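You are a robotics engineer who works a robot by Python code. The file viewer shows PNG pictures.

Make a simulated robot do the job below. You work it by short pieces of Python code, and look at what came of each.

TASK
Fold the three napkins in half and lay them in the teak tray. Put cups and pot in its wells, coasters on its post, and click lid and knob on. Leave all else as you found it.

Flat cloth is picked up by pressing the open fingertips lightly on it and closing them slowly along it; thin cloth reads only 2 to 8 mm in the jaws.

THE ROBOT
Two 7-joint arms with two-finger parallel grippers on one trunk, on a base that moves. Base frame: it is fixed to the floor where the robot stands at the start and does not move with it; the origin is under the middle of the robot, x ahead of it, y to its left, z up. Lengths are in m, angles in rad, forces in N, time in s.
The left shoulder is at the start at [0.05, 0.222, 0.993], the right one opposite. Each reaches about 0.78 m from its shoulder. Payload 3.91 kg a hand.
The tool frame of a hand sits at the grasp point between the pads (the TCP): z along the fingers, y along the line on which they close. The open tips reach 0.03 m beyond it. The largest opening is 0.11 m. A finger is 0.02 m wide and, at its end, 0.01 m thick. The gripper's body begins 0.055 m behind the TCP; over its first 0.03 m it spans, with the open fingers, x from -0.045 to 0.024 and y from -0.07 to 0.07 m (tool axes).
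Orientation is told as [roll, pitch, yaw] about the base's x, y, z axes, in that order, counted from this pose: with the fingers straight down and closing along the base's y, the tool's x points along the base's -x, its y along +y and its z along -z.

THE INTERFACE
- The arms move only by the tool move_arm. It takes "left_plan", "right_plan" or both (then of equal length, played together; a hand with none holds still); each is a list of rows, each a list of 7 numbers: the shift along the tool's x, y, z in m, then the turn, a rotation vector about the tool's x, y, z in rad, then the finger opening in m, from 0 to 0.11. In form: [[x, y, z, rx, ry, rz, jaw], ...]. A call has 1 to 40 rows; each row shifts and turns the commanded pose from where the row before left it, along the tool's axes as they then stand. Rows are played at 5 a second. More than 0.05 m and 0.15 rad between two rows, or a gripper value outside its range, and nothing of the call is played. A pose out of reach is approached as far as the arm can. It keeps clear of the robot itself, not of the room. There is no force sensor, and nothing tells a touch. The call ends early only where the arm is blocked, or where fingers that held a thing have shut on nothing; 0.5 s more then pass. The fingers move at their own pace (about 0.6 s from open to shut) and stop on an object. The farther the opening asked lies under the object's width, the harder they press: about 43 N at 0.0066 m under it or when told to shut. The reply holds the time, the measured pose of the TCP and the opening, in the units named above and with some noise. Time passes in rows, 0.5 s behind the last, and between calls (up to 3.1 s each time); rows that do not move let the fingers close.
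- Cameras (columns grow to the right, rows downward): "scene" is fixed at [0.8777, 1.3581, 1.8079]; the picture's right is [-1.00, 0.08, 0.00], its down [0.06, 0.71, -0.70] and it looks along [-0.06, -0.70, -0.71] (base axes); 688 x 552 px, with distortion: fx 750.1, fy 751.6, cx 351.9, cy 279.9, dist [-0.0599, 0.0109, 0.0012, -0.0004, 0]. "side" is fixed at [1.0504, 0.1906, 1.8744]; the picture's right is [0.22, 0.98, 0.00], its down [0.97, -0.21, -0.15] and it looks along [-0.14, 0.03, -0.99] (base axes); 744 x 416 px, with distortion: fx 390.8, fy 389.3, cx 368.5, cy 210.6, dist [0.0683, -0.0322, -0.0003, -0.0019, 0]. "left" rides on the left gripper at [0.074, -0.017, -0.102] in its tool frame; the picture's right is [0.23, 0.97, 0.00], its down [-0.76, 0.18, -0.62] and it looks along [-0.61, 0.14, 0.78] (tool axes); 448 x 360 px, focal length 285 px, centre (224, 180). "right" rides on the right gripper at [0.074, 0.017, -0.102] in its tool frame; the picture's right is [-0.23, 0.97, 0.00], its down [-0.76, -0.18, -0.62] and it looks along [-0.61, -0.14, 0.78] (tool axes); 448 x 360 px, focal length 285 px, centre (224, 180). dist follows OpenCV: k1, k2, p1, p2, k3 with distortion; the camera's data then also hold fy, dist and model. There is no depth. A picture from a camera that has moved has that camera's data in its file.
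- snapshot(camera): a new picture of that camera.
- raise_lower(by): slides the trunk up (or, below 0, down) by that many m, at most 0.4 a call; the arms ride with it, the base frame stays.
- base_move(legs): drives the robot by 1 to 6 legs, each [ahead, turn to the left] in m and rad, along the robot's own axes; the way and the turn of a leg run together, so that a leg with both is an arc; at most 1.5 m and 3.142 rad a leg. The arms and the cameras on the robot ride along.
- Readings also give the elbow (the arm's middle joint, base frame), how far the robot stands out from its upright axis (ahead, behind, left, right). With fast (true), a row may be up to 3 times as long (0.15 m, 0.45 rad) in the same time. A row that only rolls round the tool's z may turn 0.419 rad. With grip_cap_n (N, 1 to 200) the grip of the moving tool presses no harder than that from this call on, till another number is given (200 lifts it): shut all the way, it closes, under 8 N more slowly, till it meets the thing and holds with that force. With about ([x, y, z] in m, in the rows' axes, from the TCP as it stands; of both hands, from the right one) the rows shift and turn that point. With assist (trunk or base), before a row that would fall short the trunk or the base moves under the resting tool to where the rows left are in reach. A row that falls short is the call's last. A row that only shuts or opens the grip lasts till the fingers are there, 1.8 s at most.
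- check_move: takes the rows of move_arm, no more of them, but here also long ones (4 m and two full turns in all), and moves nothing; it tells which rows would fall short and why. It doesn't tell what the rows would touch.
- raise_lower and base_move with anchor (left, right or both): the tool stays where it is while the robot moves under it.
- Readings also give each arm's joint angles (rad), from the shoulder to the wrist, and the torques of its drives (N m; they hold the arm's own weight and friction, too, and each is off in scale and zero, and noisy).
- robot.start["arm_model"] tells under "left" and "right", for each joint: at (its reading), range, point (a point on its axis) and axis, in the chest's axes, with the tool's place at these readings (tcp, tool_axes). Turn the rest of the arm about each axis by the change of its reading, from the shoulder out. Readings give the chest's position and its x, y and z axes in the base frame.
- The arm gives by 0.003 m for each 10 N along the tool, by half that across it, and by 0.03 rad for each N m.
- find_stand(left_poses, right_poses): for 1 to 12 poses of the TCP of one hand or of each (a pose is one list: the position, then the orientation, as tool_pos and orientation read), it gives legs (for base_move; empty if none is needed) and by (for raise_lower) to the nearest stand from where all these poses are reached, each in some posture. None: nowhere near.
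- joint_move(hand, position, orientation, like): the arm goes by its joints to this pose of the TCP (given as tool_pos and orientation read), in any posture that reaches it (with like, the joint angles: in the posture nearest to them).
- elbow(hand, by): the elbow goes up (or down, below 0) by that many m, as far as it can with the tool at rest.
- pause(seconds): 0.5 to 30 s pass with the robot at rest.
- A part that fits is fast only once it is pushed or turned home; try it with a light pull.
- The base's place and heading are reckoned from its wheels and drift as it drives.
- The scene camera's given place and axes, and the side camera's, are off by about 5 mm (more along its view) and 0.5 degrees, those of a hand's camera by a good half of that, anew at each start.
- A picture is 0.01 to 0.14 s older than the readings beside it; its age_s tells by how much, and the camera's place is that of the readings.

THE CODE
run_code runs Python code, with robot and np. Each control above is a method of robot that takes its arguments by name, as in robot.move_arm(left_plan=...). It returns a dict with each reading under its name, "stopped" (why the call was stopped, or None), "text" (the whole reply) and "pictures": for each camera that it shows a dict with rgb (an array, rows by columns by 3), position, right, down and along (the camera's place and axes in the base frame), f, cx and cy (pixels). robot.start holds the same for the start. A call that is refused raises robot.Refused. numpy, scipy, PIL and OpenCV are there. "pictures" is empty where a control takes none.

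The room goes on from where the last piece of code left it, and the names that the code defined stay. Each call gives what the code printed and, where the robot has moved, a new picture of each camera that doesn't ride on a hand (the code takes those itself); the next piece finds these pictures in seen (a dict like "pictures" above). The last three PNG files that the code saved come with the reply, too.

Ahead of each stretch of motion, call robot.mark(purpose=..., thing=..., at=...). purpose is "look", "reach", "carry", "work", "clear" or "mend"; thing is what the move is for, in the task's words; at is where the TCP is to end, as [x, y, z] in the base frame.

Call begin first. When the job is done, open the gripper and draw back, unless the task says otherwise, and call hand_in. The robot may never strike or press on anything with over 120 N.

Request:
begin()

```text
The code runs in /workdir/runs/start0.
time: 0.0
left_tool_pos: [0.4501, 0.2277, 0.9493]
left_orientation: [0.0, 0.002, 0.0]
left_gripper_width: 0.11
left_joint angles: [2.096, 0.806, -1.812, 1.651, 1.939, -1.689, 0.822]
left_joint torques: [10.62, -3.13, 5.46, -2.29, 0.02, -0.02, 0.04]
left_elbow: [0.243, 0.424, 1.099]
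right_tool_pos: [0.3913, -0.0987, 0.9026]
right_orientation: [0.0, 0.0, 0.0]
right_gripper_width: 0.11
right_joint angles: [1.782, 0.586, -1.482, 1.887, -1.339, 1.709, -1.817]
right_joint torques: [12.08, 0.49, 4.53, -1.74, 0.0, 0.18, -0.11]
right_elbow: [0.303, -0.37, 1.049]
trunk travel left (down, up): [-0.235, 0.248]
robot x, y, heading: [-0.0027, -0.0002, -0.002]
stands out: [0.5, 0.29, 0.49, 0.43]
chest position: [0.0, -0.0, 0.9926]
chest axes: [[1.0, 0.0, 0.0], [0.0, 1.0, 0.0], [0.0, 0.0, 1.0]]
at 0 s; pictures: scene, side
```

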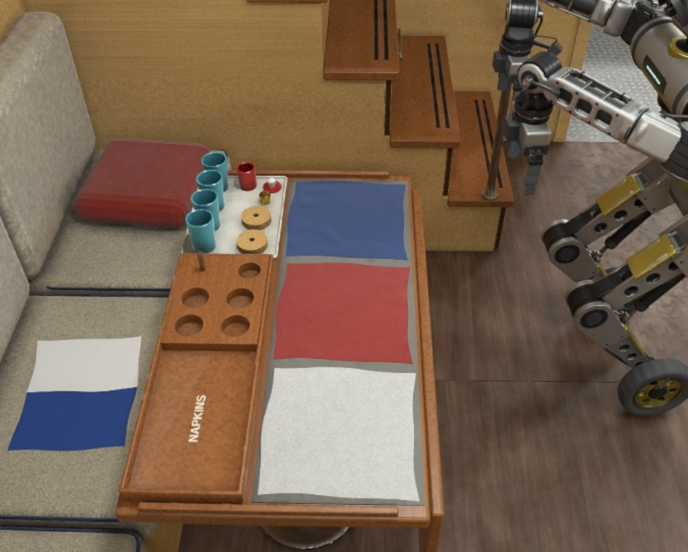

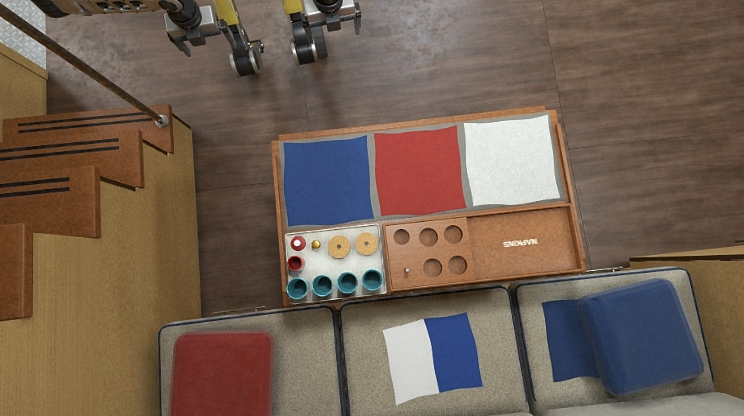

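```python
import numpy as np, cv2
from PIL import Image
s=robot.start
for k,v in s.items():
    if k=='pictures':
        for c,p in v.items():
            print(c,{kk:(vv if kk!='rgb' else vv.shape) for kk,vv in p.items()})
    elif k!='text': print(k,v)
def crop(img,box,scale,name):
    x0,y0,x1,y1=box
    im=Image.fromarray(img[y0:y1,x0:x1]).resize((int((x1-x0)*scale),int((y1-y0)*scale)),Image.BICUBIC)
    im.save(name)
crop(s['pictures']['scene']['rgb'],(150,130,310,360),5,'a.png')
crop(s['pictures']['side']['rgb'],(260,90,600,320),4,'b.png')
```

```text
stopped None
time 0.0
left_tool_pos [0.4501, 0.2277, 0.9493]
left_orientation [0.0, 0.002, 0.0]
left_gripper_width 0.11
left_joint angles [2.096, 0.806, -1.812, 1.651, 1.939, -1.689, 0.822]
left_joint torques [10.62, -3.13, 5.46, -2.29, 0.02, -0.02, 0.04]
left_elbow [0.243, 0.424, 1.099]
right_tool_pos [0.3913, -0.0987, 0.9026]
right_orientation [0.0, 0.0, 0.0]
right_gripper_width 0.11
right_joint angles [1.782, 0.586, -1.482, 1.887, -1.339, 1.709, -1.817]
right_joint torques [12.08, 0.49, 4.53, -1.74, 0.0, 0.18, -0.11]
right_elbow [0.303, -0.37, 1.049]
trunk travel left (down, up) [-0.235, 0.248]
robot x, y, heading [-0.0027, -0.0002, -0.002]
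stands out [0.5, 0.29, 0.49, 0.43]
chest position [0.0, -0.0, 0.9926]
chest axes [[1.0, 0.0, 0.0], [0.0, 1.0, 0.0], [0.0, 0.0, 1.0]]
scene {'position': array([0.8777, 1.3581, 1.8079]), 'right': array([-0.9966,  0.0828,  0.    ]), 'down': array([ 0.0587,  0.7071, -0.7046]), 'along': array([-0.0583, -0.7022, -0.7096]), 'f': 750.1, 'cx': 351.9, 'cy': 279.9, 'fy': 751.6, 'dist': array([-0.0599,  0.0109,  0.0012, -0.0004,  0.    ]), 'model': 'radial', 'age_s': 0.116, 'rgb': (552, 688, 3)}
right {'position': array([ 0.3193, -0.0819,  1.0064]), 'right': array([2.297e-01, 9.733e-01, 6.000e-04]), 'down': array([ 0.7607, -0.1799,  0.6237]), 'along': array([ 0.6071, -0.1428, -0.7816]), 'f': 284.6, 'cx': 224.0, 'cy': 180.0, 'age_s': 0.133, 'rgb': (360, 448, 3)}
left {'position': array([0.378 , 0.2097, 1.0517]), 'right': array([-2.247e-01,  9.744e-01,  7.000e-04]), 'down': array([0.7633, 0.1755, 0.6218]), 'along': array([ 0.6057,  0.1403, -0.7831]), 'f': 284.6, 'cx': 224.0, 'cy': 180.0, 'age_s': 0.134, 'rgb': (360, 448, 3)}
side {'position': array([1.0504, 0.1906, 1.8744]), 'right': array([0.2155, 0.9765, 0.    ]), 'down': array([ 0.9658, -0.2132, -0.1473]), 'along': array([-0.1438,  0.0318, -0.9891]), 'f': 390.8, 'cx': 368.5, 'cy': 210.6, 'fy': 389.3, 'dist': array([ 0.0683, -0.0322, -0.0003, -0.0019,  0.    ]), 'model': 'radial', 'age_s': 0.119, 'rgb': (416, 744, 3)}
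arm_model {'left': {'at': [2.09544, 0.80721, -1.81165, 1.65126, 1.93941, -1.68965, 0.82135], 'range': [[-1.15192, 2.96706], [-0.40143, 2.56563], [-2.56563, 2.56563], [0.03491, 2.51327], [-2.86234, 2.86234], [-2.00713, 2.00713], [-3.00197, 3.00197]], 'point': [[0.05, 0.1578, 0.0], [0.05, 0.2222, 0.0], [0.1034, 0.2867, 0.0309], [0.2427, 0.4238, 0.106], [0.3181, 0.37, 0.1239], [0.4505, 0.2276, 0.1467], [0.4504, 0.2276, 0.0917]], 'axis': [[0.0, -1.0, 0.0], [-0.501, 0.0, 0.8655], [-0.5985, -0.7223, -0.3464], [0.3373, 0.165, -0.9268], [-0.6761, 0.7275, -0.1166], [-0.7326, -0.6807, 0.001], [0.0021, -0.0008, 1.0]], 'slides': [False, False, False, False, False, False, False], 'tcp': [0.4501, 0.2277, -0.0433], 'tool_axes': [[-1.0, 0.0008, 0.0021], [0.0008, 1.0, 0.0008], [-0.0021, 0.0008, -1.0]]}, 'right': {'at': [1.78163, 0.58573, -1.48266, 1.88618, -1.33849, 1.7078, -1.81671], 'range': [[-1.15192, 2.96706], [-0.40143, 2.56563], [-2.56563, 2.56563], [0.03491, 2.51327], [-2.86234, 2.86234], [-2.00713, 2.00713], [-3.00197, 3.00197]], 'point': [[0.05, -0.1578, 0.0], [0.05, -0.2222, 0.0], [0.1227, -0.2716, 0.0156], [0.3029, -0.3702, 0.0559], [0.3439, -0.287, 0.0732], [0.3912, -0.0989, 0.1001], [0.3913, -0.0988, 0.0451]], 'axis': [[0.0, -1.0, 0.0], [0.2093, 0.0, -0.9778], [0.8148, -0.5528, 0.1744], [-0.2561, -0.0734, 0.9639], [0.2417, 0.9606, 0.1374], [-0.9698, 0.2441, -0.0002], [0.0004, 0.0007, -1.0]], 'slides': [False, False, False, False, False, False, False], 'tcp': [0.3913, -0.0987, -0.0899], 'tool_axes': [[-1.0, 0.0006, -0.0004], [0.0006, 1.0, 0.0007], [0.0004, 0.0007, -1.0]]}}
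at 0 s; pictures: a.png, b.png
```

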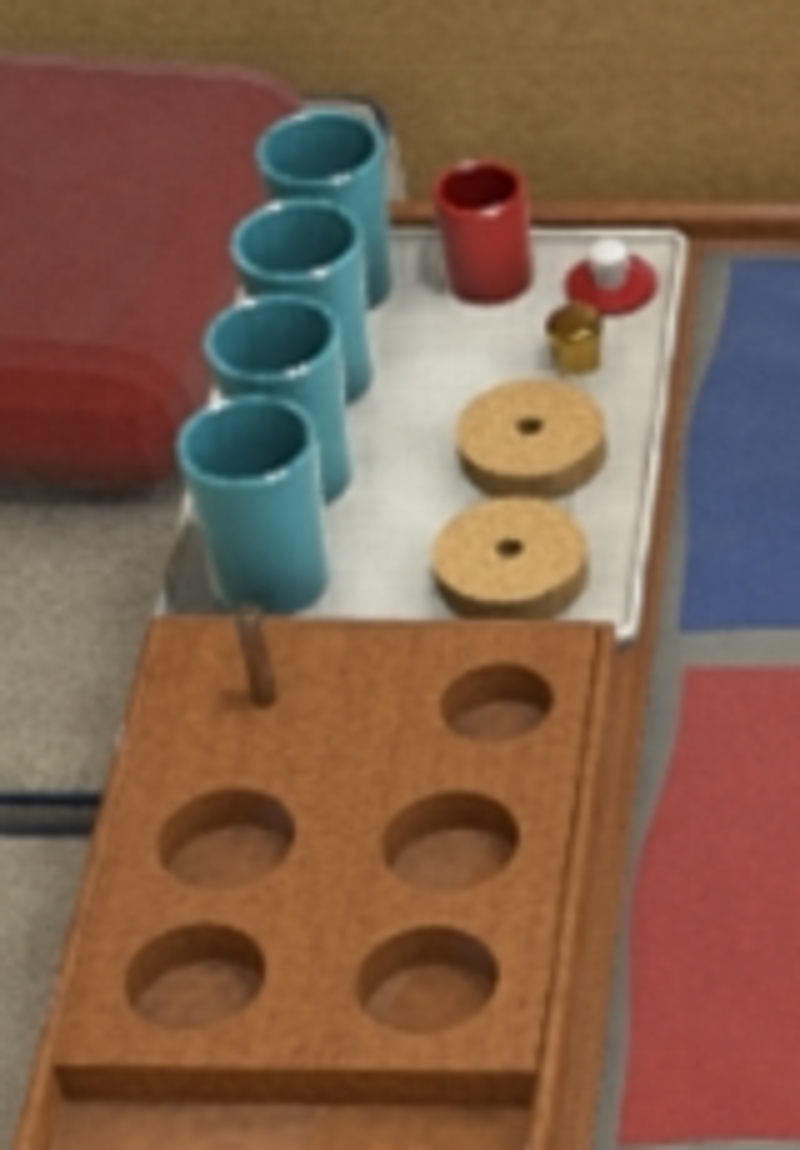

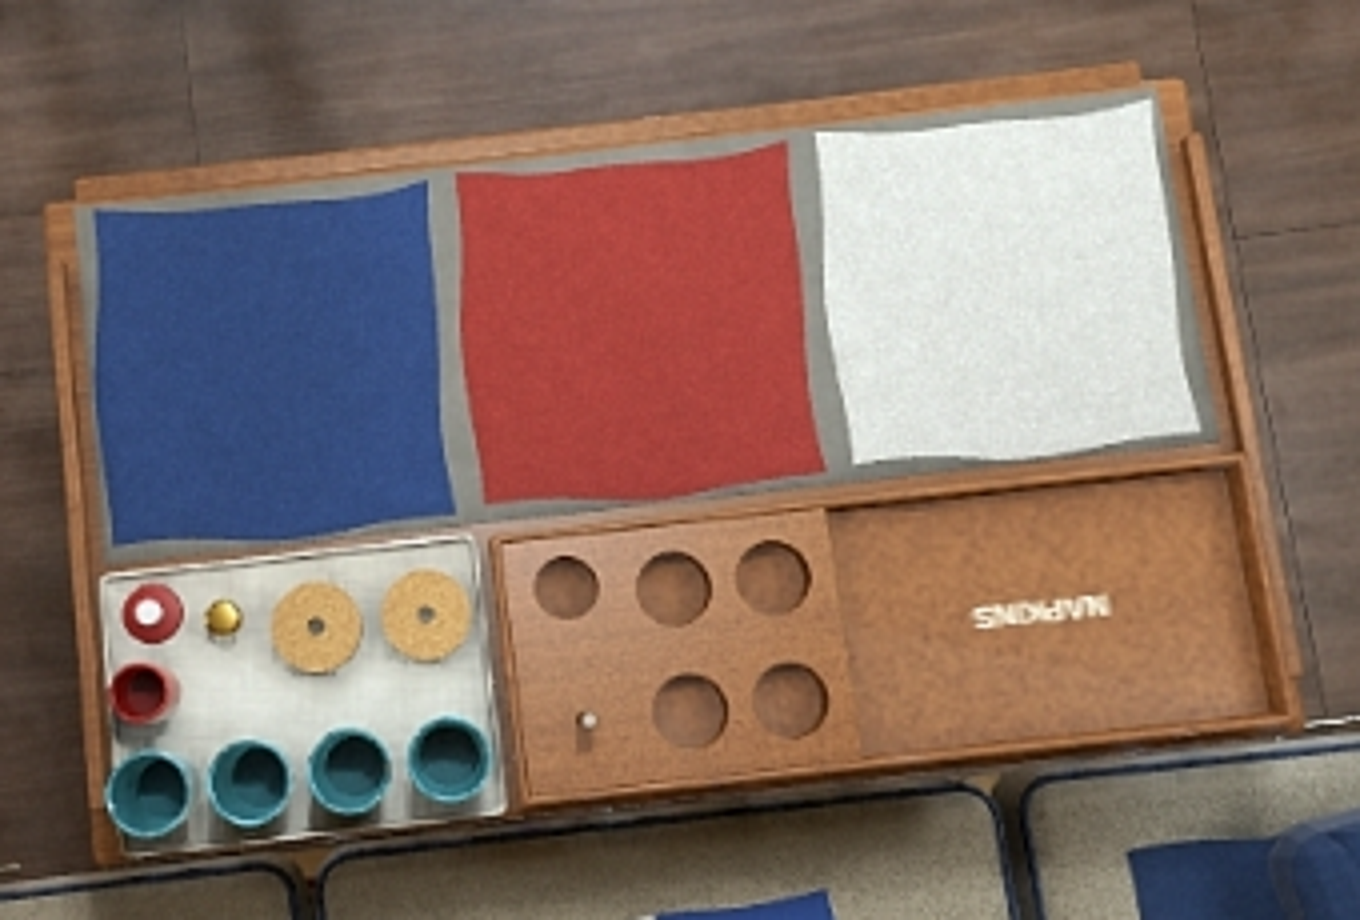

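```python
from scipy.spatial.transform import Rotation as Rot
from scipy.optimize import least_squares
def camR(c): 
    R=np.array([c['right'],c['down'],c['along']],float)
    U,_,Vt=np.linalg.svd(R); return U@Vt
def K_(c): return np.array([[c['f'],0,c['cx']],[0,c.get('fy',c['f']),c['cy']],[0,0,1.]])
def D_(c): return np.array(c.get('dist',np.zeros(5)),float)
def proj(c,P):
    P=np.atleast_2d(np.array(P,float))
    Q=(P-np.array(c['position']))@camR(c).T
    uv,_=cv2.projectPoints(Q,np.zeros(3),np.zeros(3),K_(c),D_(c))
    return uv.reshape(-1,2)
def ray(c,uv):
    uv=np.array(uv,float).reshape(-1,1,2)
    n=cv2.undistortPointsIter(uv,K_(c),D_(c),None,None,(3,50,1e-9)).reshape(-1,2)
    d=np.c_[n,np.ones(len(n))]@camR(c)
    return d/np.linalg.norm(d,axis=1,keepdims=True)
def onz(c,uv,z):
    d=ray(c,uv); p=np.array(c['position'])
    t=(z-p[2])/d[:,2]
    return p+d*t[:,None]
def tri(obs):
    A=np.zeros((3,3));b=np.zeros(3)
    for c,uv in obs:
        d=ray(c,uv)[0];M=np.eye(3)-np.outer(d,d);A+=M;b+=M@np.array(c['position'])
    P=np.linalg.solve(A,b)
    return P,[np.round(proj(c,P)[0]-uv,1) for c,uv in obs]
def snap(cam,n=1):
    ims=[]
    for i in range(n):
        r=robot.snapshot(camera=cam)
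        p=r['pictures'][cam]; ims.append(p['rgb'].astype(float))
    p=dict(p); p['rgb']=np.clip(np.mean(ims,0)+.5,0,255).astype(np.uint8); 
    return p
r=robot.snapshot(camera='scene'); print(r.keys(), r.get('time'), r['text'][:500])
SC0=snap('scene',6); SI0=snap('side',6)
L0=snap('left',2);R0=snap('right',2)
print(robot.snapshot(camera='scene').get('time'))
Image.fromarray(np.hstack([L0['rgb'],R0['rgb']])).resize((1792,720),Image.BICUBIC).save('c.png')
crop(SC0['rgb'],(100,130,460,540),3,'a.png')
```

```text
dict_keys(['stopped', 'text', 'taken', 'pictures']) None taken
None
at 0 s; pictures: c.png, a.png
```

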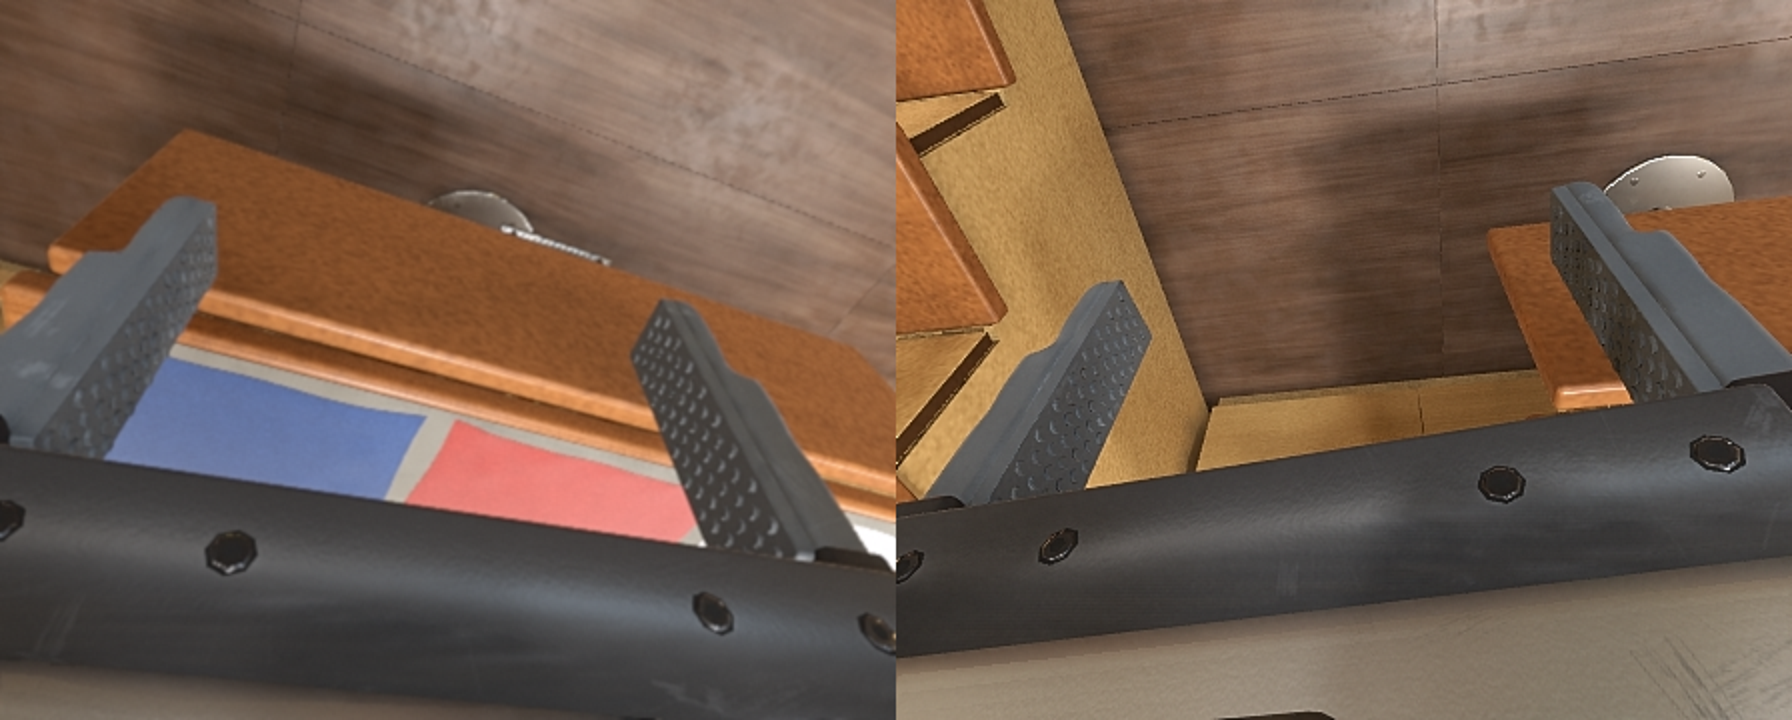

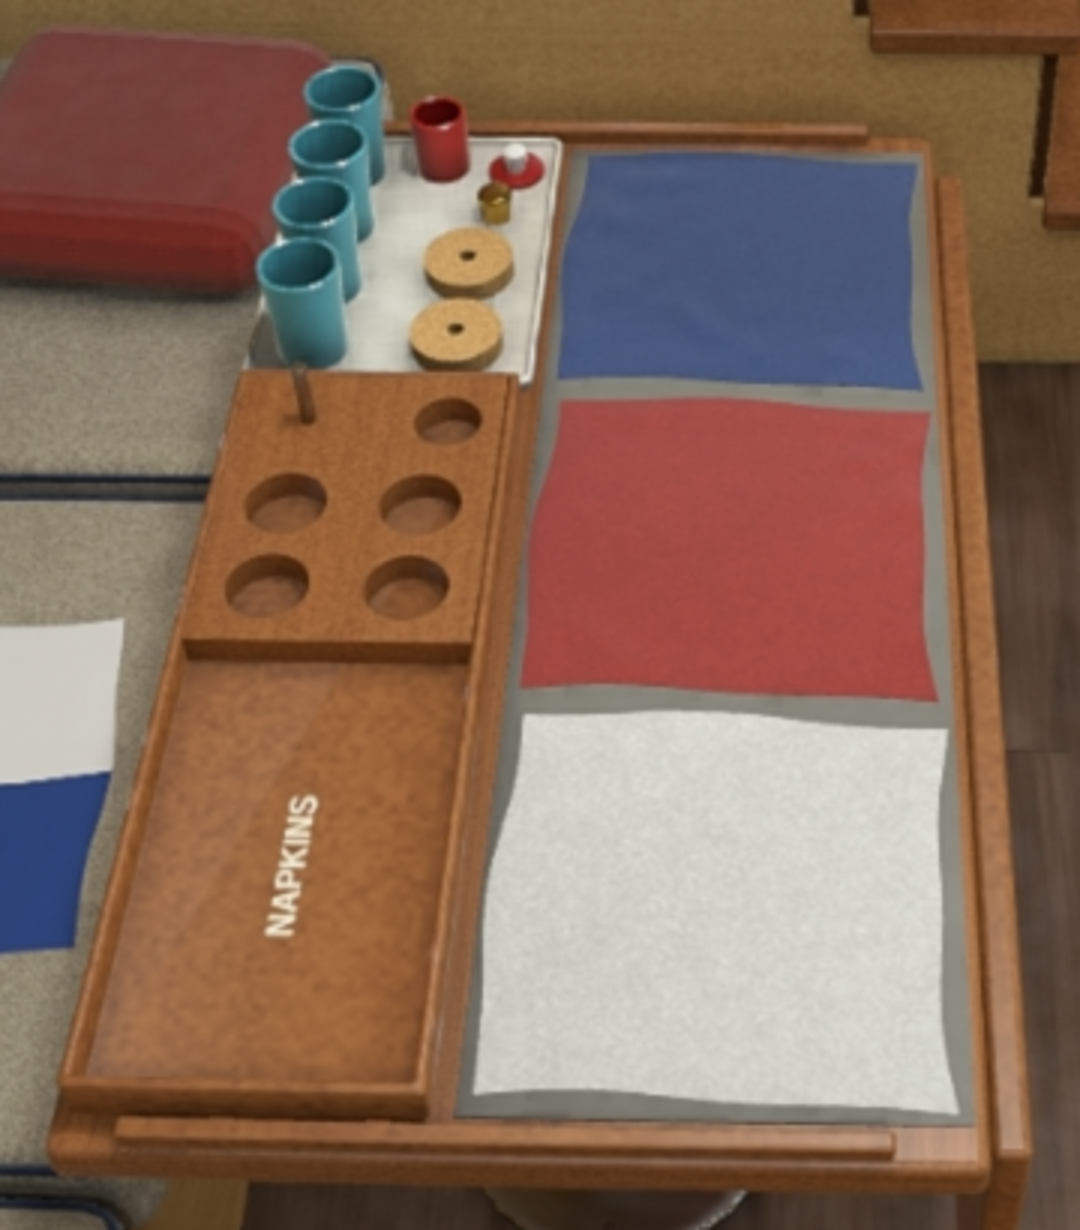

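```python
def a2(x,y): return (100+(x+.5)/3-.5,130+(y+.5)/3-.5)
def b2(x,y): return (260+(x+.5)/4-.5,90+(y+.5)/4-.5)
pts={'blue near R':(a2(918,164),b2(94,211)),'blue near L':(a2(922,390),b2(428,181)),'blue far R':(a2(588,156),b2(112,547)),'blue far L':(a2(558,378),b2(455,514)),
'red near R':(a2(930,412),b2(457,173)),'red near L':(a2(938,701),b2(787,141)),'red far R':(a2(561,402),b2(485,503)),'red far L':(a2(521,688),b2(826,471)),
'wh near R':(a2(948,730),b2(815,132)),'wh near L':(a2(958,1113),b2(1151,99)),'wh far R':(a2(524,714),b2(854,464)),'wh far L':(a2(474,1094),b2(1201,431)),
'coaster1':(a2(468,255),b2(316,626)),'coaster2':(a2(456,328),b2(426,614)),
'cup1':(a2(342,90),b2(148,794)),'cup2':(a2(328,147),b2(249,783)),'cup3':(a2(314,204),b2(349,771)),'cup4':(a2(299,267),b2(448,758)),
'pot':(a2(438,112),b2(140,693)),'lidknob':(a2(515,152),b2(148,612)),'knob':(a2(494,195),b2(223,618)),
'posttop':(a2(299,367),b2(589,720)),
'wellpot':(a2(448,421),b2(566,587)),'w1':(a2(420,503),b2(674,588)),'w2':(a2(407,586),b2(773,577)),'w3':(a2(286,502),b2(690,711)),'w4':(a2(267,585),b2(791,700)),
'block near L':(a2(470,643),b2(826,510)),
'tray near L':(a2(428,1085),b2(1243,455)),'tray far L':(a2(62,1078),b2(1297,720)),'tray near R':(a2(518,376),b2(492,536)),'tray far R':(a2(240,371),b2(521,806)),
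'table near R':(a2(930,142),b2(46,205)),'table near L':(a2(990,1168),b2(1185,81)),
'leaf R':(a2(962,181),b2(77,180)),'leaf L':(a2(1030,1152),b2(1138,63))}
P0={}
for k,(u,v) in pts.items():
    P,e=tri([(SC0,u),(SI0,v)]);P0[k]=P
    print(k,np.round(P,4),e)
```

```text
blue near R [0.6406 0.0261 0.7602] [array([ 2. , -0.9]), array([0.6, 1.6])]
blue near L [0.6705 0.2707 0.7601] [array([ 2.4, -1. ]), array([0.6, 1.7])]
blue far R [ 0.8878 -0.0087  0.756 ] [array([ 2.2, -0.6]), array([0.6, 1.7])]
blue far L [0.9164 0.2361 0.7566] [array([ 1.9, -0.5]), array([0.5, 1.3])]
red near R [0.6686 0.2928 0.7605] [array([ 2.2, -0.9]), array([0.5, 1.5])]
red near L [0.6976 0.5365 0.7607] [array([ 2.3, -0.8]), array([0.5, 1.4])]
red far R [0.914  0.2591 0.7561] [array([ 2.3, -0.6]), array([0.6, 1.6])]
red far L [0.9437 0.5042 0.7573] [array([ 2.3, -0.5]), array([0.6, 1.4])]
wh near R [0.695  0.5583 0.7605] [array([ 2.2, -0.8]), array([0.4, 1.3])]
wh near L [0.7253 0.8032 0.7621] [array([ 2.2, -0.7]), array([0.4, 1.1])]
wh far R [0.9426 0.5247 0.7581] [array([ 2.1, -0.4]), array([0.5, 1.2])]
wh far L [0.9718 0.7709 0.7591] [array([ 1.8, -0.4]), array([0.4, 0.9])]
coaster1 [0.9759 0.1231 0.7749] [array([ 2.2, -0.5]), array([0.6, 1.6])]
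coaster2 [0.9839 0.2001 0.775 ] [array([ 2.1, -0.4]), array([0.6, 1.5])]
cup1 [ 1.0635 -0.002   0.8326] [array([ 2.2, -0.4]), array([0.6, 1.8])]
cup2 [1.0708 0.0631 0.8307] [array([ 2.2, -0.3]), array([0.6, 1.7])]
cup3 [1.0771 0.1284 0.832 ] [array([ 2.1, -0.3]), array([0.6, 1.5])]
cup4 [1.0832 0.1935 0.8311] [array([ 2.3, -0.3]), array([0.6, 1.6])]
pot [0.9964 0.001  0.8107] [array([ 1.9, -0.4]), array([0.5, 1.5])]
lidknob [0.9415 0.0112 0.7784] [array([ 2.2, -0.6]), array([0.6, 1.7])]
knob [0.957  0.0613 0.7786] [array([ 2.3, -0.5]), array([0.6, 1.7])]
posttop [1.0784 0.2897 0.8289] [array([ 2. , -0.3]), array([0.5, 1.3])]
wellpot [0.9871 0.2996 0.7834] [array([ 2.2, -0.4]), array([0.6, 1.5])]
w1 [1.0038 0.3728 0.7842] [array([ 2.2, -0.4]), array([0.6, 1.4])]
w2 [1.0106 0.4418 0.7843] [array([ 2. , -0.4]), array([0.5, 1.2])]
w3 [1.0885 0.3635 0.7824] [array([ 2.1, -0.3]), array([0.6, 1.3])]
w4 [1.0958 0.4331 0.7829] [array([ 2. , -0.3]), array([0.6, 1.3])]
block near L [0.9725 0.4896 0.784 ] [array([ 1.9, -0.4]), array([0.5, 1.1])]
tray near L [0.9944 0.7796 0.7862] [array([ 0.6, -0.1]), array([0.1, 0.3])]
tray far L [1.1785 0.7616 0.7861] [array([ 1.2, -0.1]), array([0.4, 0.6])]
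tray near R [0.9411 0.2573 0.7805] [array([ 2.4, -0.6]), array([0.6, 1.6])]
tray far R [1.1273 0.2356 0.7787] [array([ 2.4, -0.3]), array([0.6, 1.6])]
table near R [ 0.6264 -0.0083  0.7539] [array([ 1.9, -0.9]), array([0.6, 1.6])]
table near L [0.7147 0.833  0.7584] [array([ 1.2, -0.4]), array([0.2, 0.6])]
leaf R [0.6036 0.0141 0.7322] [array([ 1.9, -0.9]), array([0.6, 1.5])]
leaf L [0.6881 0.8151 0.7373] [array([ 2. , -0.7]), array([0.3, 1.1])]
at 0 s; pictures: none, as the robot has not moved
```

```python
crop(SC0['rgb'],(400,0,688,440),3,'a.png')
crop(SI0['rgb'],(100,0,420,160),4,'b.png')
print(robot.find_stand(right_poses=[[1.07,0.0,0.80,0,0,-0.1]]))
print(robot.find_stand(left_poses=[[1.09,0.74,0.78,0,0,-0.1]],right_poses=[[1.07,0.52,0.78,0,0,-0.1]]))
print([m for m in dir(robot) if not m.startswith('_')])
```

```text
{'stopped': None, 'text': 'legs: [[0.0, -0.405], [0.5712, 0.0], [0.0, 1.452]]\nby: 0.0', 'legs': [[0.0, -0.405], [0.5712, 0.0], [0.0, 1.452]], 'by': 0.0, 'pictures': {}}
{'stopped': None, 'text': 'legs: [[0.0, 0.862], [1.3829, 0.0], [0.0, -1.386]]\nby: 0.0', 'legs': [[0.0, 0.862], [1.3829, 0.0], [0.0, -1.386]], 'by': 0.0, 'pictures': {}}
['Refused', 'start']
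at 0 s; pictures: scene, side, a.png, b.png
```

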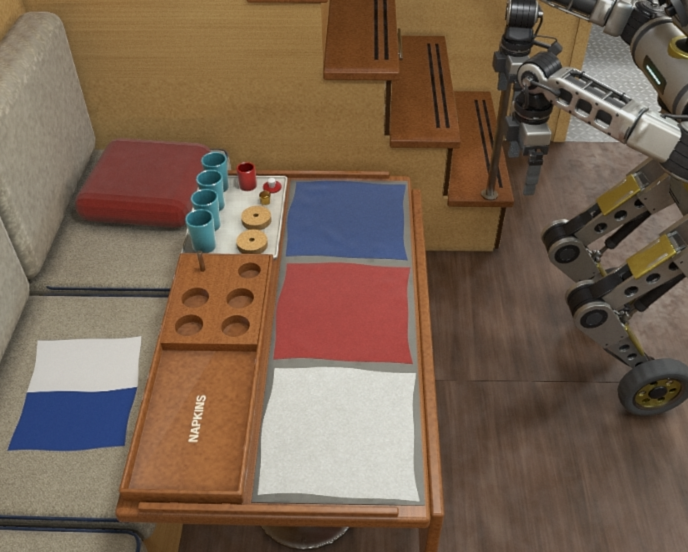

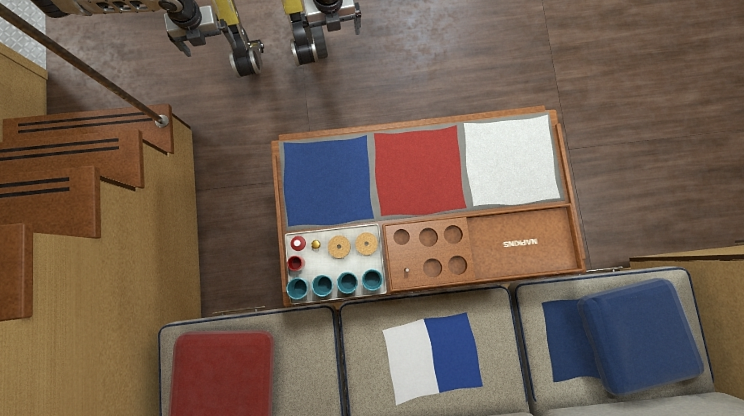

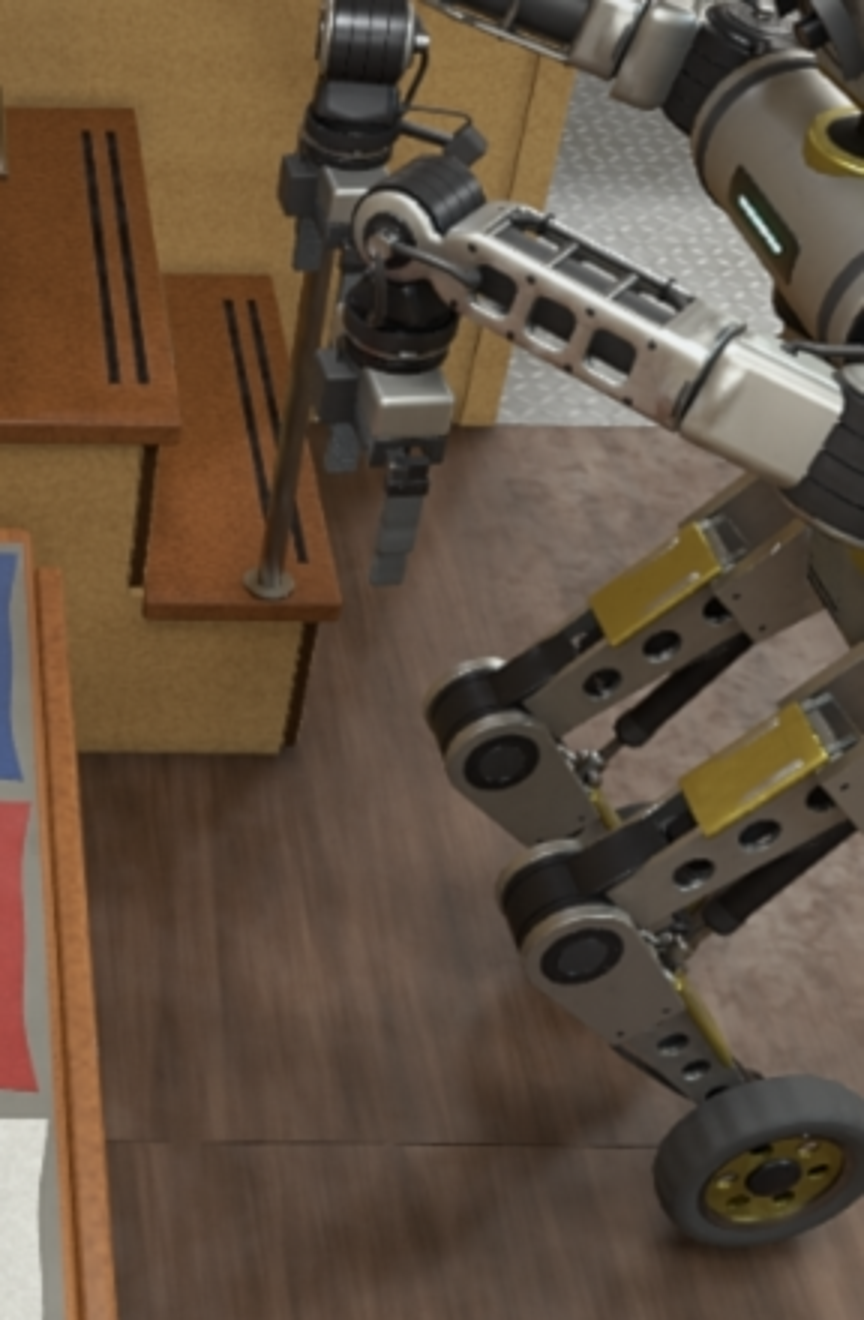

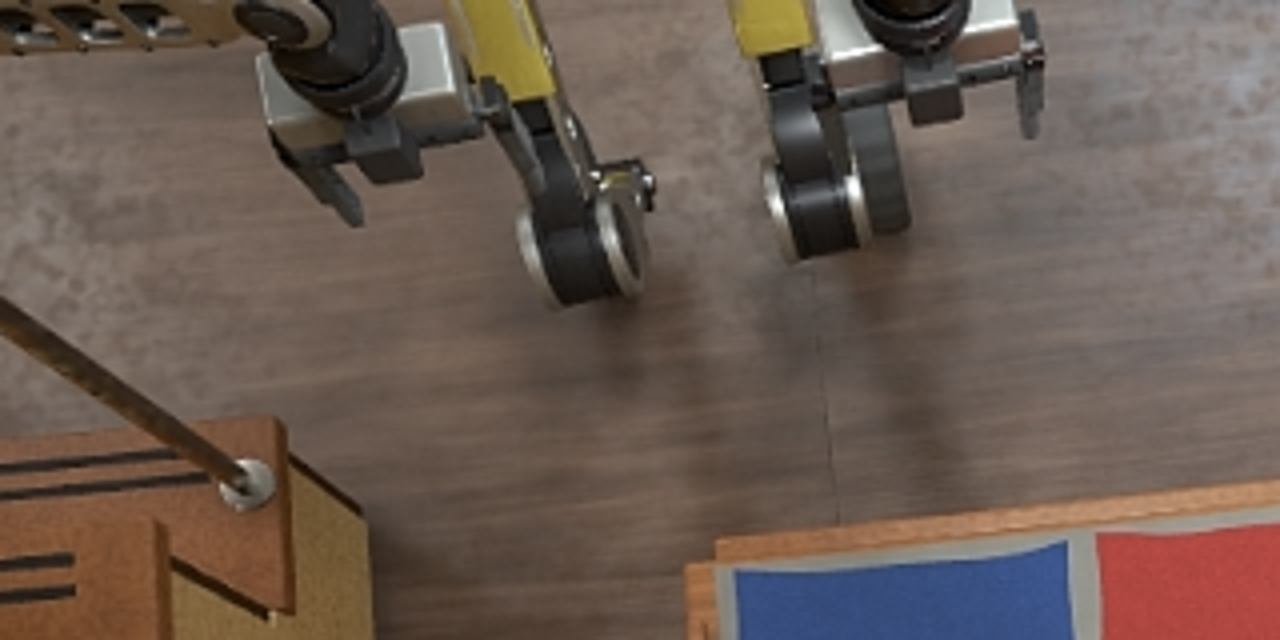

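```python
def a3(x,y): return (400+(x+.5)/3-.5,0+(y+.5)/3-.5)
def b3(x,y): return (100+(x+.5)/4-.5,0+(y+.5)/4-.5)
print('R knee inner hub',tri([(SC0,a3(498,762)),(SI0,b3(622,244))]))
print('pole foot',tri([(SC0,a3(270,582)),(SI0,b3(247,484))]))
print('step corner',tri([(SC0,a3(340,605)),(SI0,b3(278,417))]))
print('L outer fingertip',tri([(SC0,a3(386,582)),(SI0,b3(1029,138))]))
# L knee hub on plane y=0.17
for y in (0.15,0.17,0.19):
    d=ray(SC0,a3(580,955))[0];p=SC0['position'];print('Lknee',p+d*(y-p[1])/d[1])
for y in (0.2,0.22,0.25):
    d=ray(SC0,a3(772,1180))[0];p=SC0['position'];print('wheel',p+d*(y-p[1])/d[1])
# leaf bottom from left cam / right cam
def c2(x,y): return ((x+.5)/2-.5,(y+.5)/2-.5)
print('leaf bottom R',tri([(L0,c2(188,128)),(R0,c2(1490-896,230))]))
print('leaf top R',tri([(L0,c2(50,245)),(R0,c2(1553-896,390))]))
print('pedestal foot near edge',onz(L0,[c2(475,191)],0.0),onz(R0,[c2(1680-896,156)],0.0))
print('floor base of stairs',onz(SC0,[a3(290,748),a3(80,752)],0))
# pole second point
print(onz(SI0,[b3(0,305)],1.0),onz(SC0,[a3(320,270)],0.8))
AM=robot.start['arm_model']
def fk(side,q,full=False):
    m=AM[side];T=np.eye(4);pts=[]
    for i in range(7):
        p=np.array(m['point'][i]);a=np.array(m['axis'][i]);a=a/np.linalg.norm(a)
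        pts.append((T@np.r_[p,1])[:3])
        R=Rot.from_rotvec(a*(q[i]-m['at'][i])).as_matrix()
        A=np.eye(4);A[:3,:3]=R;A[:3,3]=p-R@p;T=T@A
    P=(T@np.r_[m['tcp'],1])[:3];Rt=T[:3,:3]@np.array(m['tool_axes']).T
    return (P,Rt,pts) if full else (P,Rt)
for side in ('left','right'):
    P,Rt,pp=fk(side,np.zeros(7),True);print(side,P.round(3),np.round(pp,3))
```

```text
R knee inner hub (array([ 0.17181702, -0.06546997,  0.4266176 ]), [array([ 2.4, -1.4]), array([0.8, 1.9])])
pole foot (array([ 0.26399064, -0.52096896,  0.27483486]), [array([ 1.8, -1. ]), array([0.8, 1.5])])
step corner (array([ 0.19560929, -0.47989535,  0.27178755]), [array([ 1.8, -1. ]), array([0.8, 1.5])])
L outer fingertip (array([0.45722854, 0.29159459, 0.93177281]), [array([ 0.6, -0.3]), array([0.1, 0.5])])
Lknee [0.16397241 0.15       0.39953271]
Lknee [0.17578812 0.17       0.42284812]
Lknee [0.18760382 0.19       0.44616353]
wheel [-0.07107116  0.2         0.12123467]
wheel [-0.0546862   0.22        0.15036282]
wheel [-0.03010876  0.25        0.19405504]
leaf bottom R (array([0.5971732 , 0.00188021, 0.48150203]), [array([-0.2,  0.5]), array([ 0.1, -0.5])])
leaf top R (array([ 0.60185077, -0.00288056,  0.7167623 ]), [array([ 0., -0.]), array([-0.,  0.])])
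pedestal foot near edge [[0.77770079 0.35456587 0.        ]] [[0.78899284 0.41409005 0.        ]]
floor base of stairs [[ 2.05166067e-01 -5.42525007e-01  2.22044605e-16]
 [ 4.54476969e-01 -5.55881541e-01  0.00000000e+00]]
[[ 0.48131307 -0.31883242  1.        ]] [[ 0.34510492 -0.28804207  0.8       ]]
left [ 0.05   0.222 -0.776] [[ 0.05   0.158  0.   ]
 [ 0.05   0.222  0.   ]
 [ 0.05   0.222 -0.089]
 [ 0.07   0.222 -0.298]
 [ 0.05   0.222 -0.39 ]
 [ 0.05   0.222 -0.586]
 [ 0.05   0.222 -0.641]]
right [ 0.05  -0.222 -0.776] [[ 0.05  -0.158  0.   ]
 [ 0.05  -0.222  0.   ]
 [ 0.05  -0.222 -0.089]
 [ 0.07  -0.222 -0.298]
 [ 0.05  -0.222 -0.39 ]
 [ 0.05  -0.222 -0.586]
 [ 0.05  -0.222 -0.641]]
at 0 s; pictures: none, as the robot has not moved
```

```python
TH=np.radians(-6.0); TO=np.array([0.6264,-0.0083,0.0])
def Rz(a): return Rot.from_euler('z',a).as_matrix()
def t2b(p): return TO+np.array(p,float)@Rz(TH).T
def b2t(p): return (np.array(p,float)-TO)@Rz(TH)
for k,P in P0.items(): print(k,b2t(P).round(4))
def rect(c,z,ur,vr,res=0.001,f=None,grid=0.05):
    f=f or t2b
    us=np.arange(ur[1],ur[0],-res);vs=np.arange(vr[1],vr[0],-res)
    V,U=np.meshgrid(vs,us)
    P=f(np.c_[U.ravel(),V.ravel(),np.full(U.size,z)])
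    Q=(P-np.array(c['position']))@camR(c).T
    x=Q[:,0]/Q[:,2];y=Q[:,1]/Q[:,2];k1,k2,p1,p2,k3=D_(c);r2=x*x+y*y;g=1+k1*r2+k2*r2**2+k3*r2**3
    xd=x*g+2*p1*x*y+p2*(r2+2*x*x);yd=y*g+p1*(r2+2*y*y)+2*p2*x*y
    mx=(c['f']*xd+c['cx']).reshape(U.shape).astype(np.float32);my=(c.get('fy',c['f'])*yd+c['cy']).reshape(U.shape).astype(np.float32)
    im=cv2.remap(c['rgb'],mx,my,cv2.INTER_CUBIC)
    if grid:
        for u in np.arange(np.ceil(ur[0]/grid)*grid,ur[1],grid):
            r=int(round((ur[1]-u)/res));cv2.line(im,(0,r),(12,r),(255,255,0),1);cv2.putText(im,'%.2f'%u,(14,r+4),0,0.4,(255,255,0),1)
            for v in np.arange(np.ceil(vr[0]/grid)*grid,vr[1],grid):
                cc=int(round((vr[1]-v)/res));cv2.drawMarker(im,(cc,r),(0,255,0),cv2.MARKER_CROSS,5,1)
        for v in np.arange(np.ceil(vr[0]/grid)*grid,vr[1],grid):
            cc=int(round((vr[1]-v)/res));cv2.putText(im,'%.2f'%v,(cc-14,12),0,0.4,(255,255,0),1)
    return im
def save(im,n): Image.fromarray(im).save(n)
save(rect(SC0,0.759,(-0.05,0.52),(-0.05,0.9),0.0006),'a.png')
save(rect(SI0,0.759,(-0.05,0.52),(-0.05,0.9),0.0006),'b.png')
```

```text
blue near R [0.0105 0.0357 0.7602]
blue near L [0.0147 0.282  0.7601]
blue far R [0.26   0.0269 0.756 ]
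blue far L [0.2628 0.2733 0.7566]
red near R [0.0105 0.3039 0.7605]
red near L [0.0139 0.5492 0.7607]
red far R [0.2581 0.296  0.7561]
red far L [0.262  0.5429 0.7573]
wh near R [0.009  0.5707 0.7605]
wh near L [0.0135 0.8174 0.7621]
wh far R [0.2587 0.5632 0.7581]
wh far L [0.2621 0.811  0.7591]
coaster1 [0.3339 0.1673 0.7749]
coaster2 [0.3338 0.2446 0.775 ]
cup1 [0.4341 0.052  0.8326]
cup2 [0.4345 0.1174 0.8307]
cup3 [0.4339 0.1831 0.832 ]
cup4 [0.4332 0.2485 0.8311]
pot [0.367  0.0479 0.8107]
lidknob [0.3113 0.0524 0.7784]
knob [0.3215 0.1038 0.7786]
posttop [0.4184 0.3436 0.8289]
wellpot [0.3266 0.3439 0.7834]
w1 [0.3355 0.4185 0.7842]
w2 [0.335  0.4878 0.7843]
w3 [0.4208 0.4181 0.7824]
w4 [0.4207 0.488  0.7829]
block near L [0.2921 0.5314 0.784 ]
tray near L [0.2837 0.822  0.7862]
tray far L [0.4686 0.8234 0.7861]
tray near R [0.2852 0.297  0.7805]
tray far R [0.4726 0.2949 0.7787]
table near R [-0.     -0.      0.7539]
table near L [-2.000e-04  8.459e-01  7.584e-01]
leaf R [-0.025   0.0199  0.7322]
leaf L [-0.0247  0.8253  0.7373]
at 0 s; pictures: a.png, b.png
```

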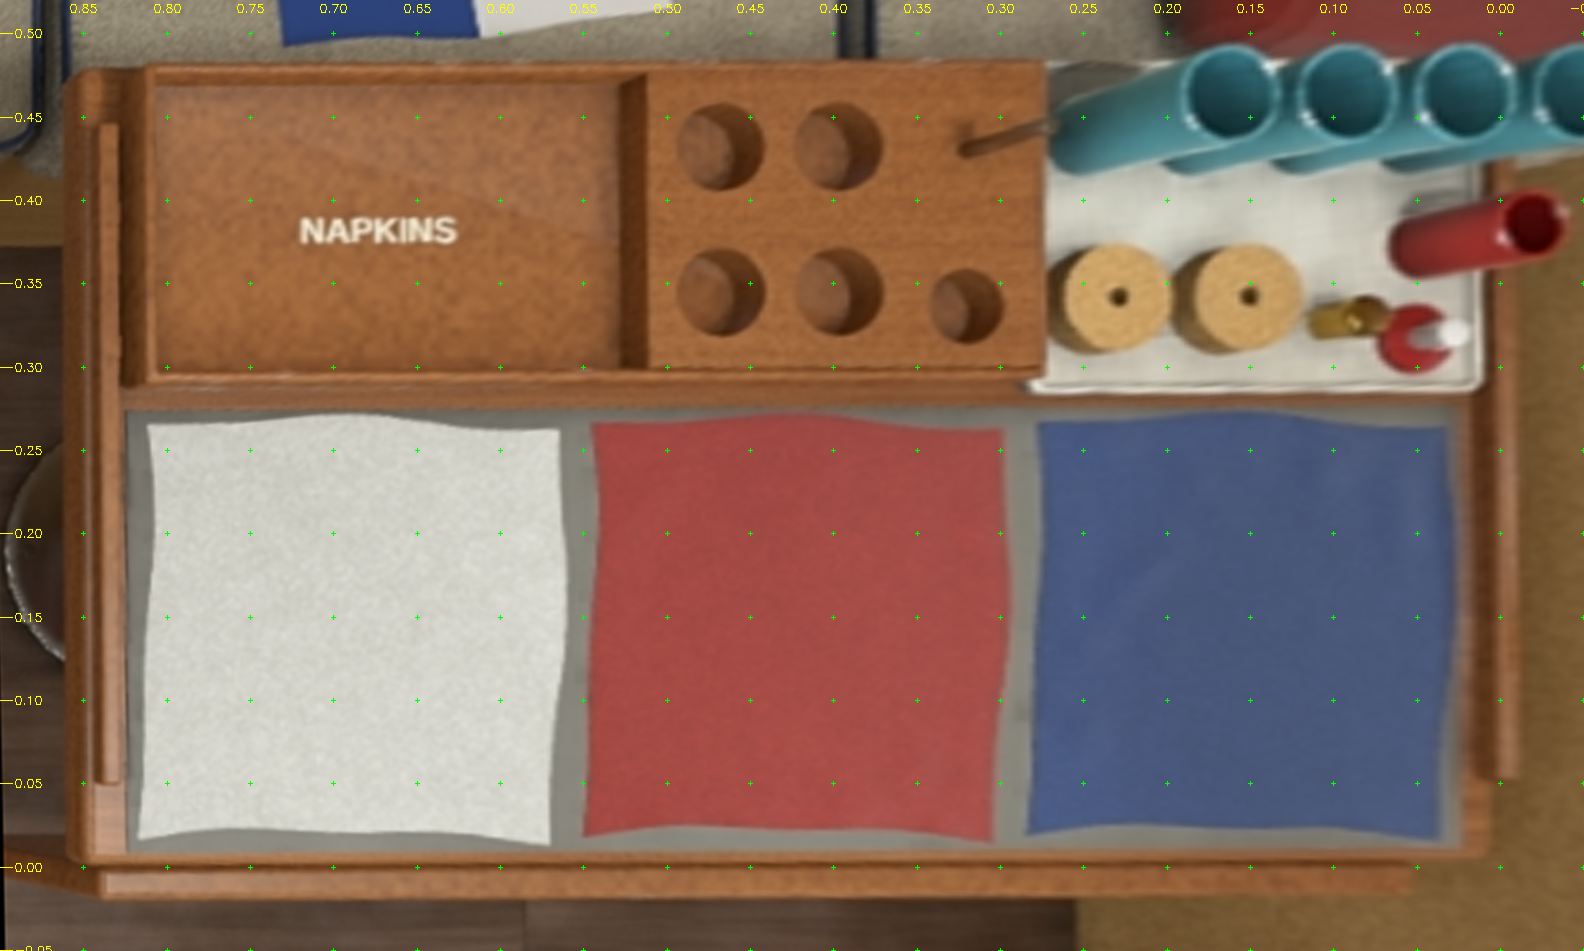

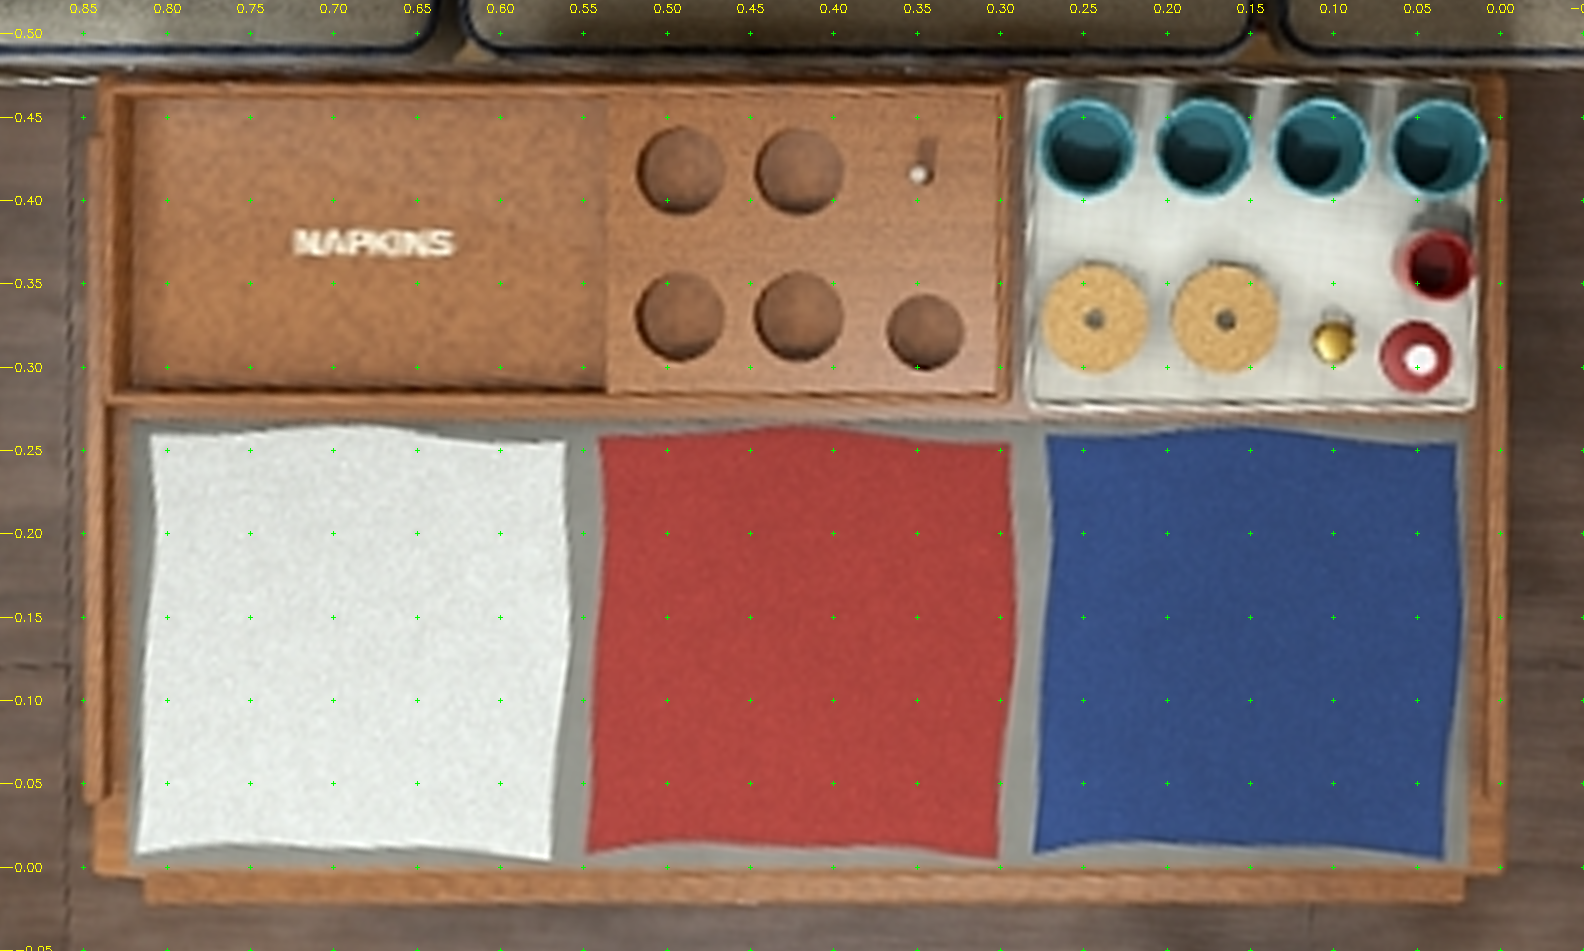

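```python
RB0=np.diag([-1.,1,-1])
def o2R(o): return Rot.from_euler('xyz',o).as_matrix()@RB0
def R2o(R): return Rot.from_matrix(R@RB0.T).as_euler('xyz')
ST=dict(robot.start)
def meas(side,r=None):
    r=r or ST
    return np.array(r[side+'_tool_pos'],float),o2R(r[side+'_orientation'])
CMD={s:list(meas(s))+[0.11] for s in ('left','right')}
def rows_from(p,R,poses):
    rows=[]
    for (p2,R2,j) in poses:
        d=R.T@(np.array(p2)-p);rv=Rot.from_matrix(R.T@R2).as_rotvec()
        rows.append([float(x) for x in np.r_[d,rv,j]]);p=np.array(p2,float);R=R2
    return rows
def Rtool(yaw,tilt=0.,tdir=0.):
    # yaw (deg, table frame) of the upright tool, then lean so that the fingers point toward tdir (deg, table frame)
    ax=np.array([np.sin(np.radians(tdir)),-np.cos(np.radians(tdir)),0])
    return Rot.from_rotvec(ax*np.radians(tilt)).as_matrix()@Rz(np.radians(yaw))@RB0
print(Rtool(0,30,0)[:,2],Rtool(0,30,90)[:,2])
def virt(stand,p,R):
    # stand=(u,v,heading deg,dz): pose as it would be relative to the robot standing at the start
    u,v,h,dz=stand;M=Rz(-np.radians(h))
    return M@(np.array(p,float)-[u,v,dz]),M@R
def chk(side,stand,poses):
    p,R,_=CMD[side]
    rows=rows_from(p,R,[virt(stand,a,b)+(0.05,) for a,b in poses])
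    try:
        r=robot.check_move(**{side+'_plan':rows});return r
    except robot.Refused as e: return {'text':'REF '+str(e)}
A=(-0.2,0.53,0,0.1)
def tip(p,R): return np.array(p)-R[:,2]*0.03,R
r=chk('right',A,[tip([0.135,0.35,0.76],Rtool(-90)),tip([0.135,0.35,0.9],Rtool(-90)),tip([0.45,0.59,0.9],Rtool(-90,30)),tip([0.33,0.59,0.77],Rtool(-90,30))]);print(r)
r=chk('right',A,[tip([0.135,0.35,0.76],Rtool(90)),tip([0.135,0.35,0.9],Rtool(90)),tip([0.45,0.59,0.9],Rtool(90,30)),tip([0.33,0.59,0.77],Rtool(90,30))]);print(r)
r=chk('left',A,[tip([0.135,0.5,0.76],Rtool(-90)),tip([0.135,0.24,0.76],Rtool(-90)),tip([0.45,0.75,0.9],Rtool(-90,30)),tip([0.33,0.75,0.77],Rtool(-90,30))]);print(r)
```

```text
[ 0.5        0.        -0.8660254] [ 3.06161700e-17  5.00000000e-01 -8.66025404e-01]
{'stopped': None, 'text': 'every row is in reach', 'every row is in reach': '', 'pictures': {}}
{'stopped': None, 'text': 'right hand would fall short: row 1, 2, 3, 4 (row 1: joint 7 at its end (1 is at the shoulder); short by 0.05 m and 0.332 rad; another posture of the arm reaches the last pose; with assist the robot looks for a place from which the rows are in reach)', 'right hand would fall short': 'row 1, 2, 3, 4 (row 1: joint 7 at its end (1 is at the shoulder); short by 0.05 m and 0.332 rad; another posture of the arm reaches the last pose; with assist the robot looks for a place from which the rows are in reach)', 'pictures': {}}
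{'stopped': None, 'text': 'left hand would fall short: row 2, 3, 4 (row 2: joint 2 at its end (1 is at the shoulder); short by 0.091 m and 0.0 rad; another posture of the arm reaches the last pose; with assist the robot looks for a place from which the rows are in reach)', 'left hand would fall short': 'row 2, 3, 4 (row 2: joint 2 at its end (1 is at the shoulder); short by 0.091 m and 0.0 rad; another posture of the arm reaches the last pose; with assist the robot looks for a place from which the rows are in reach)', 'pictures': {}}
at 0 s; pictures: scene, side
```

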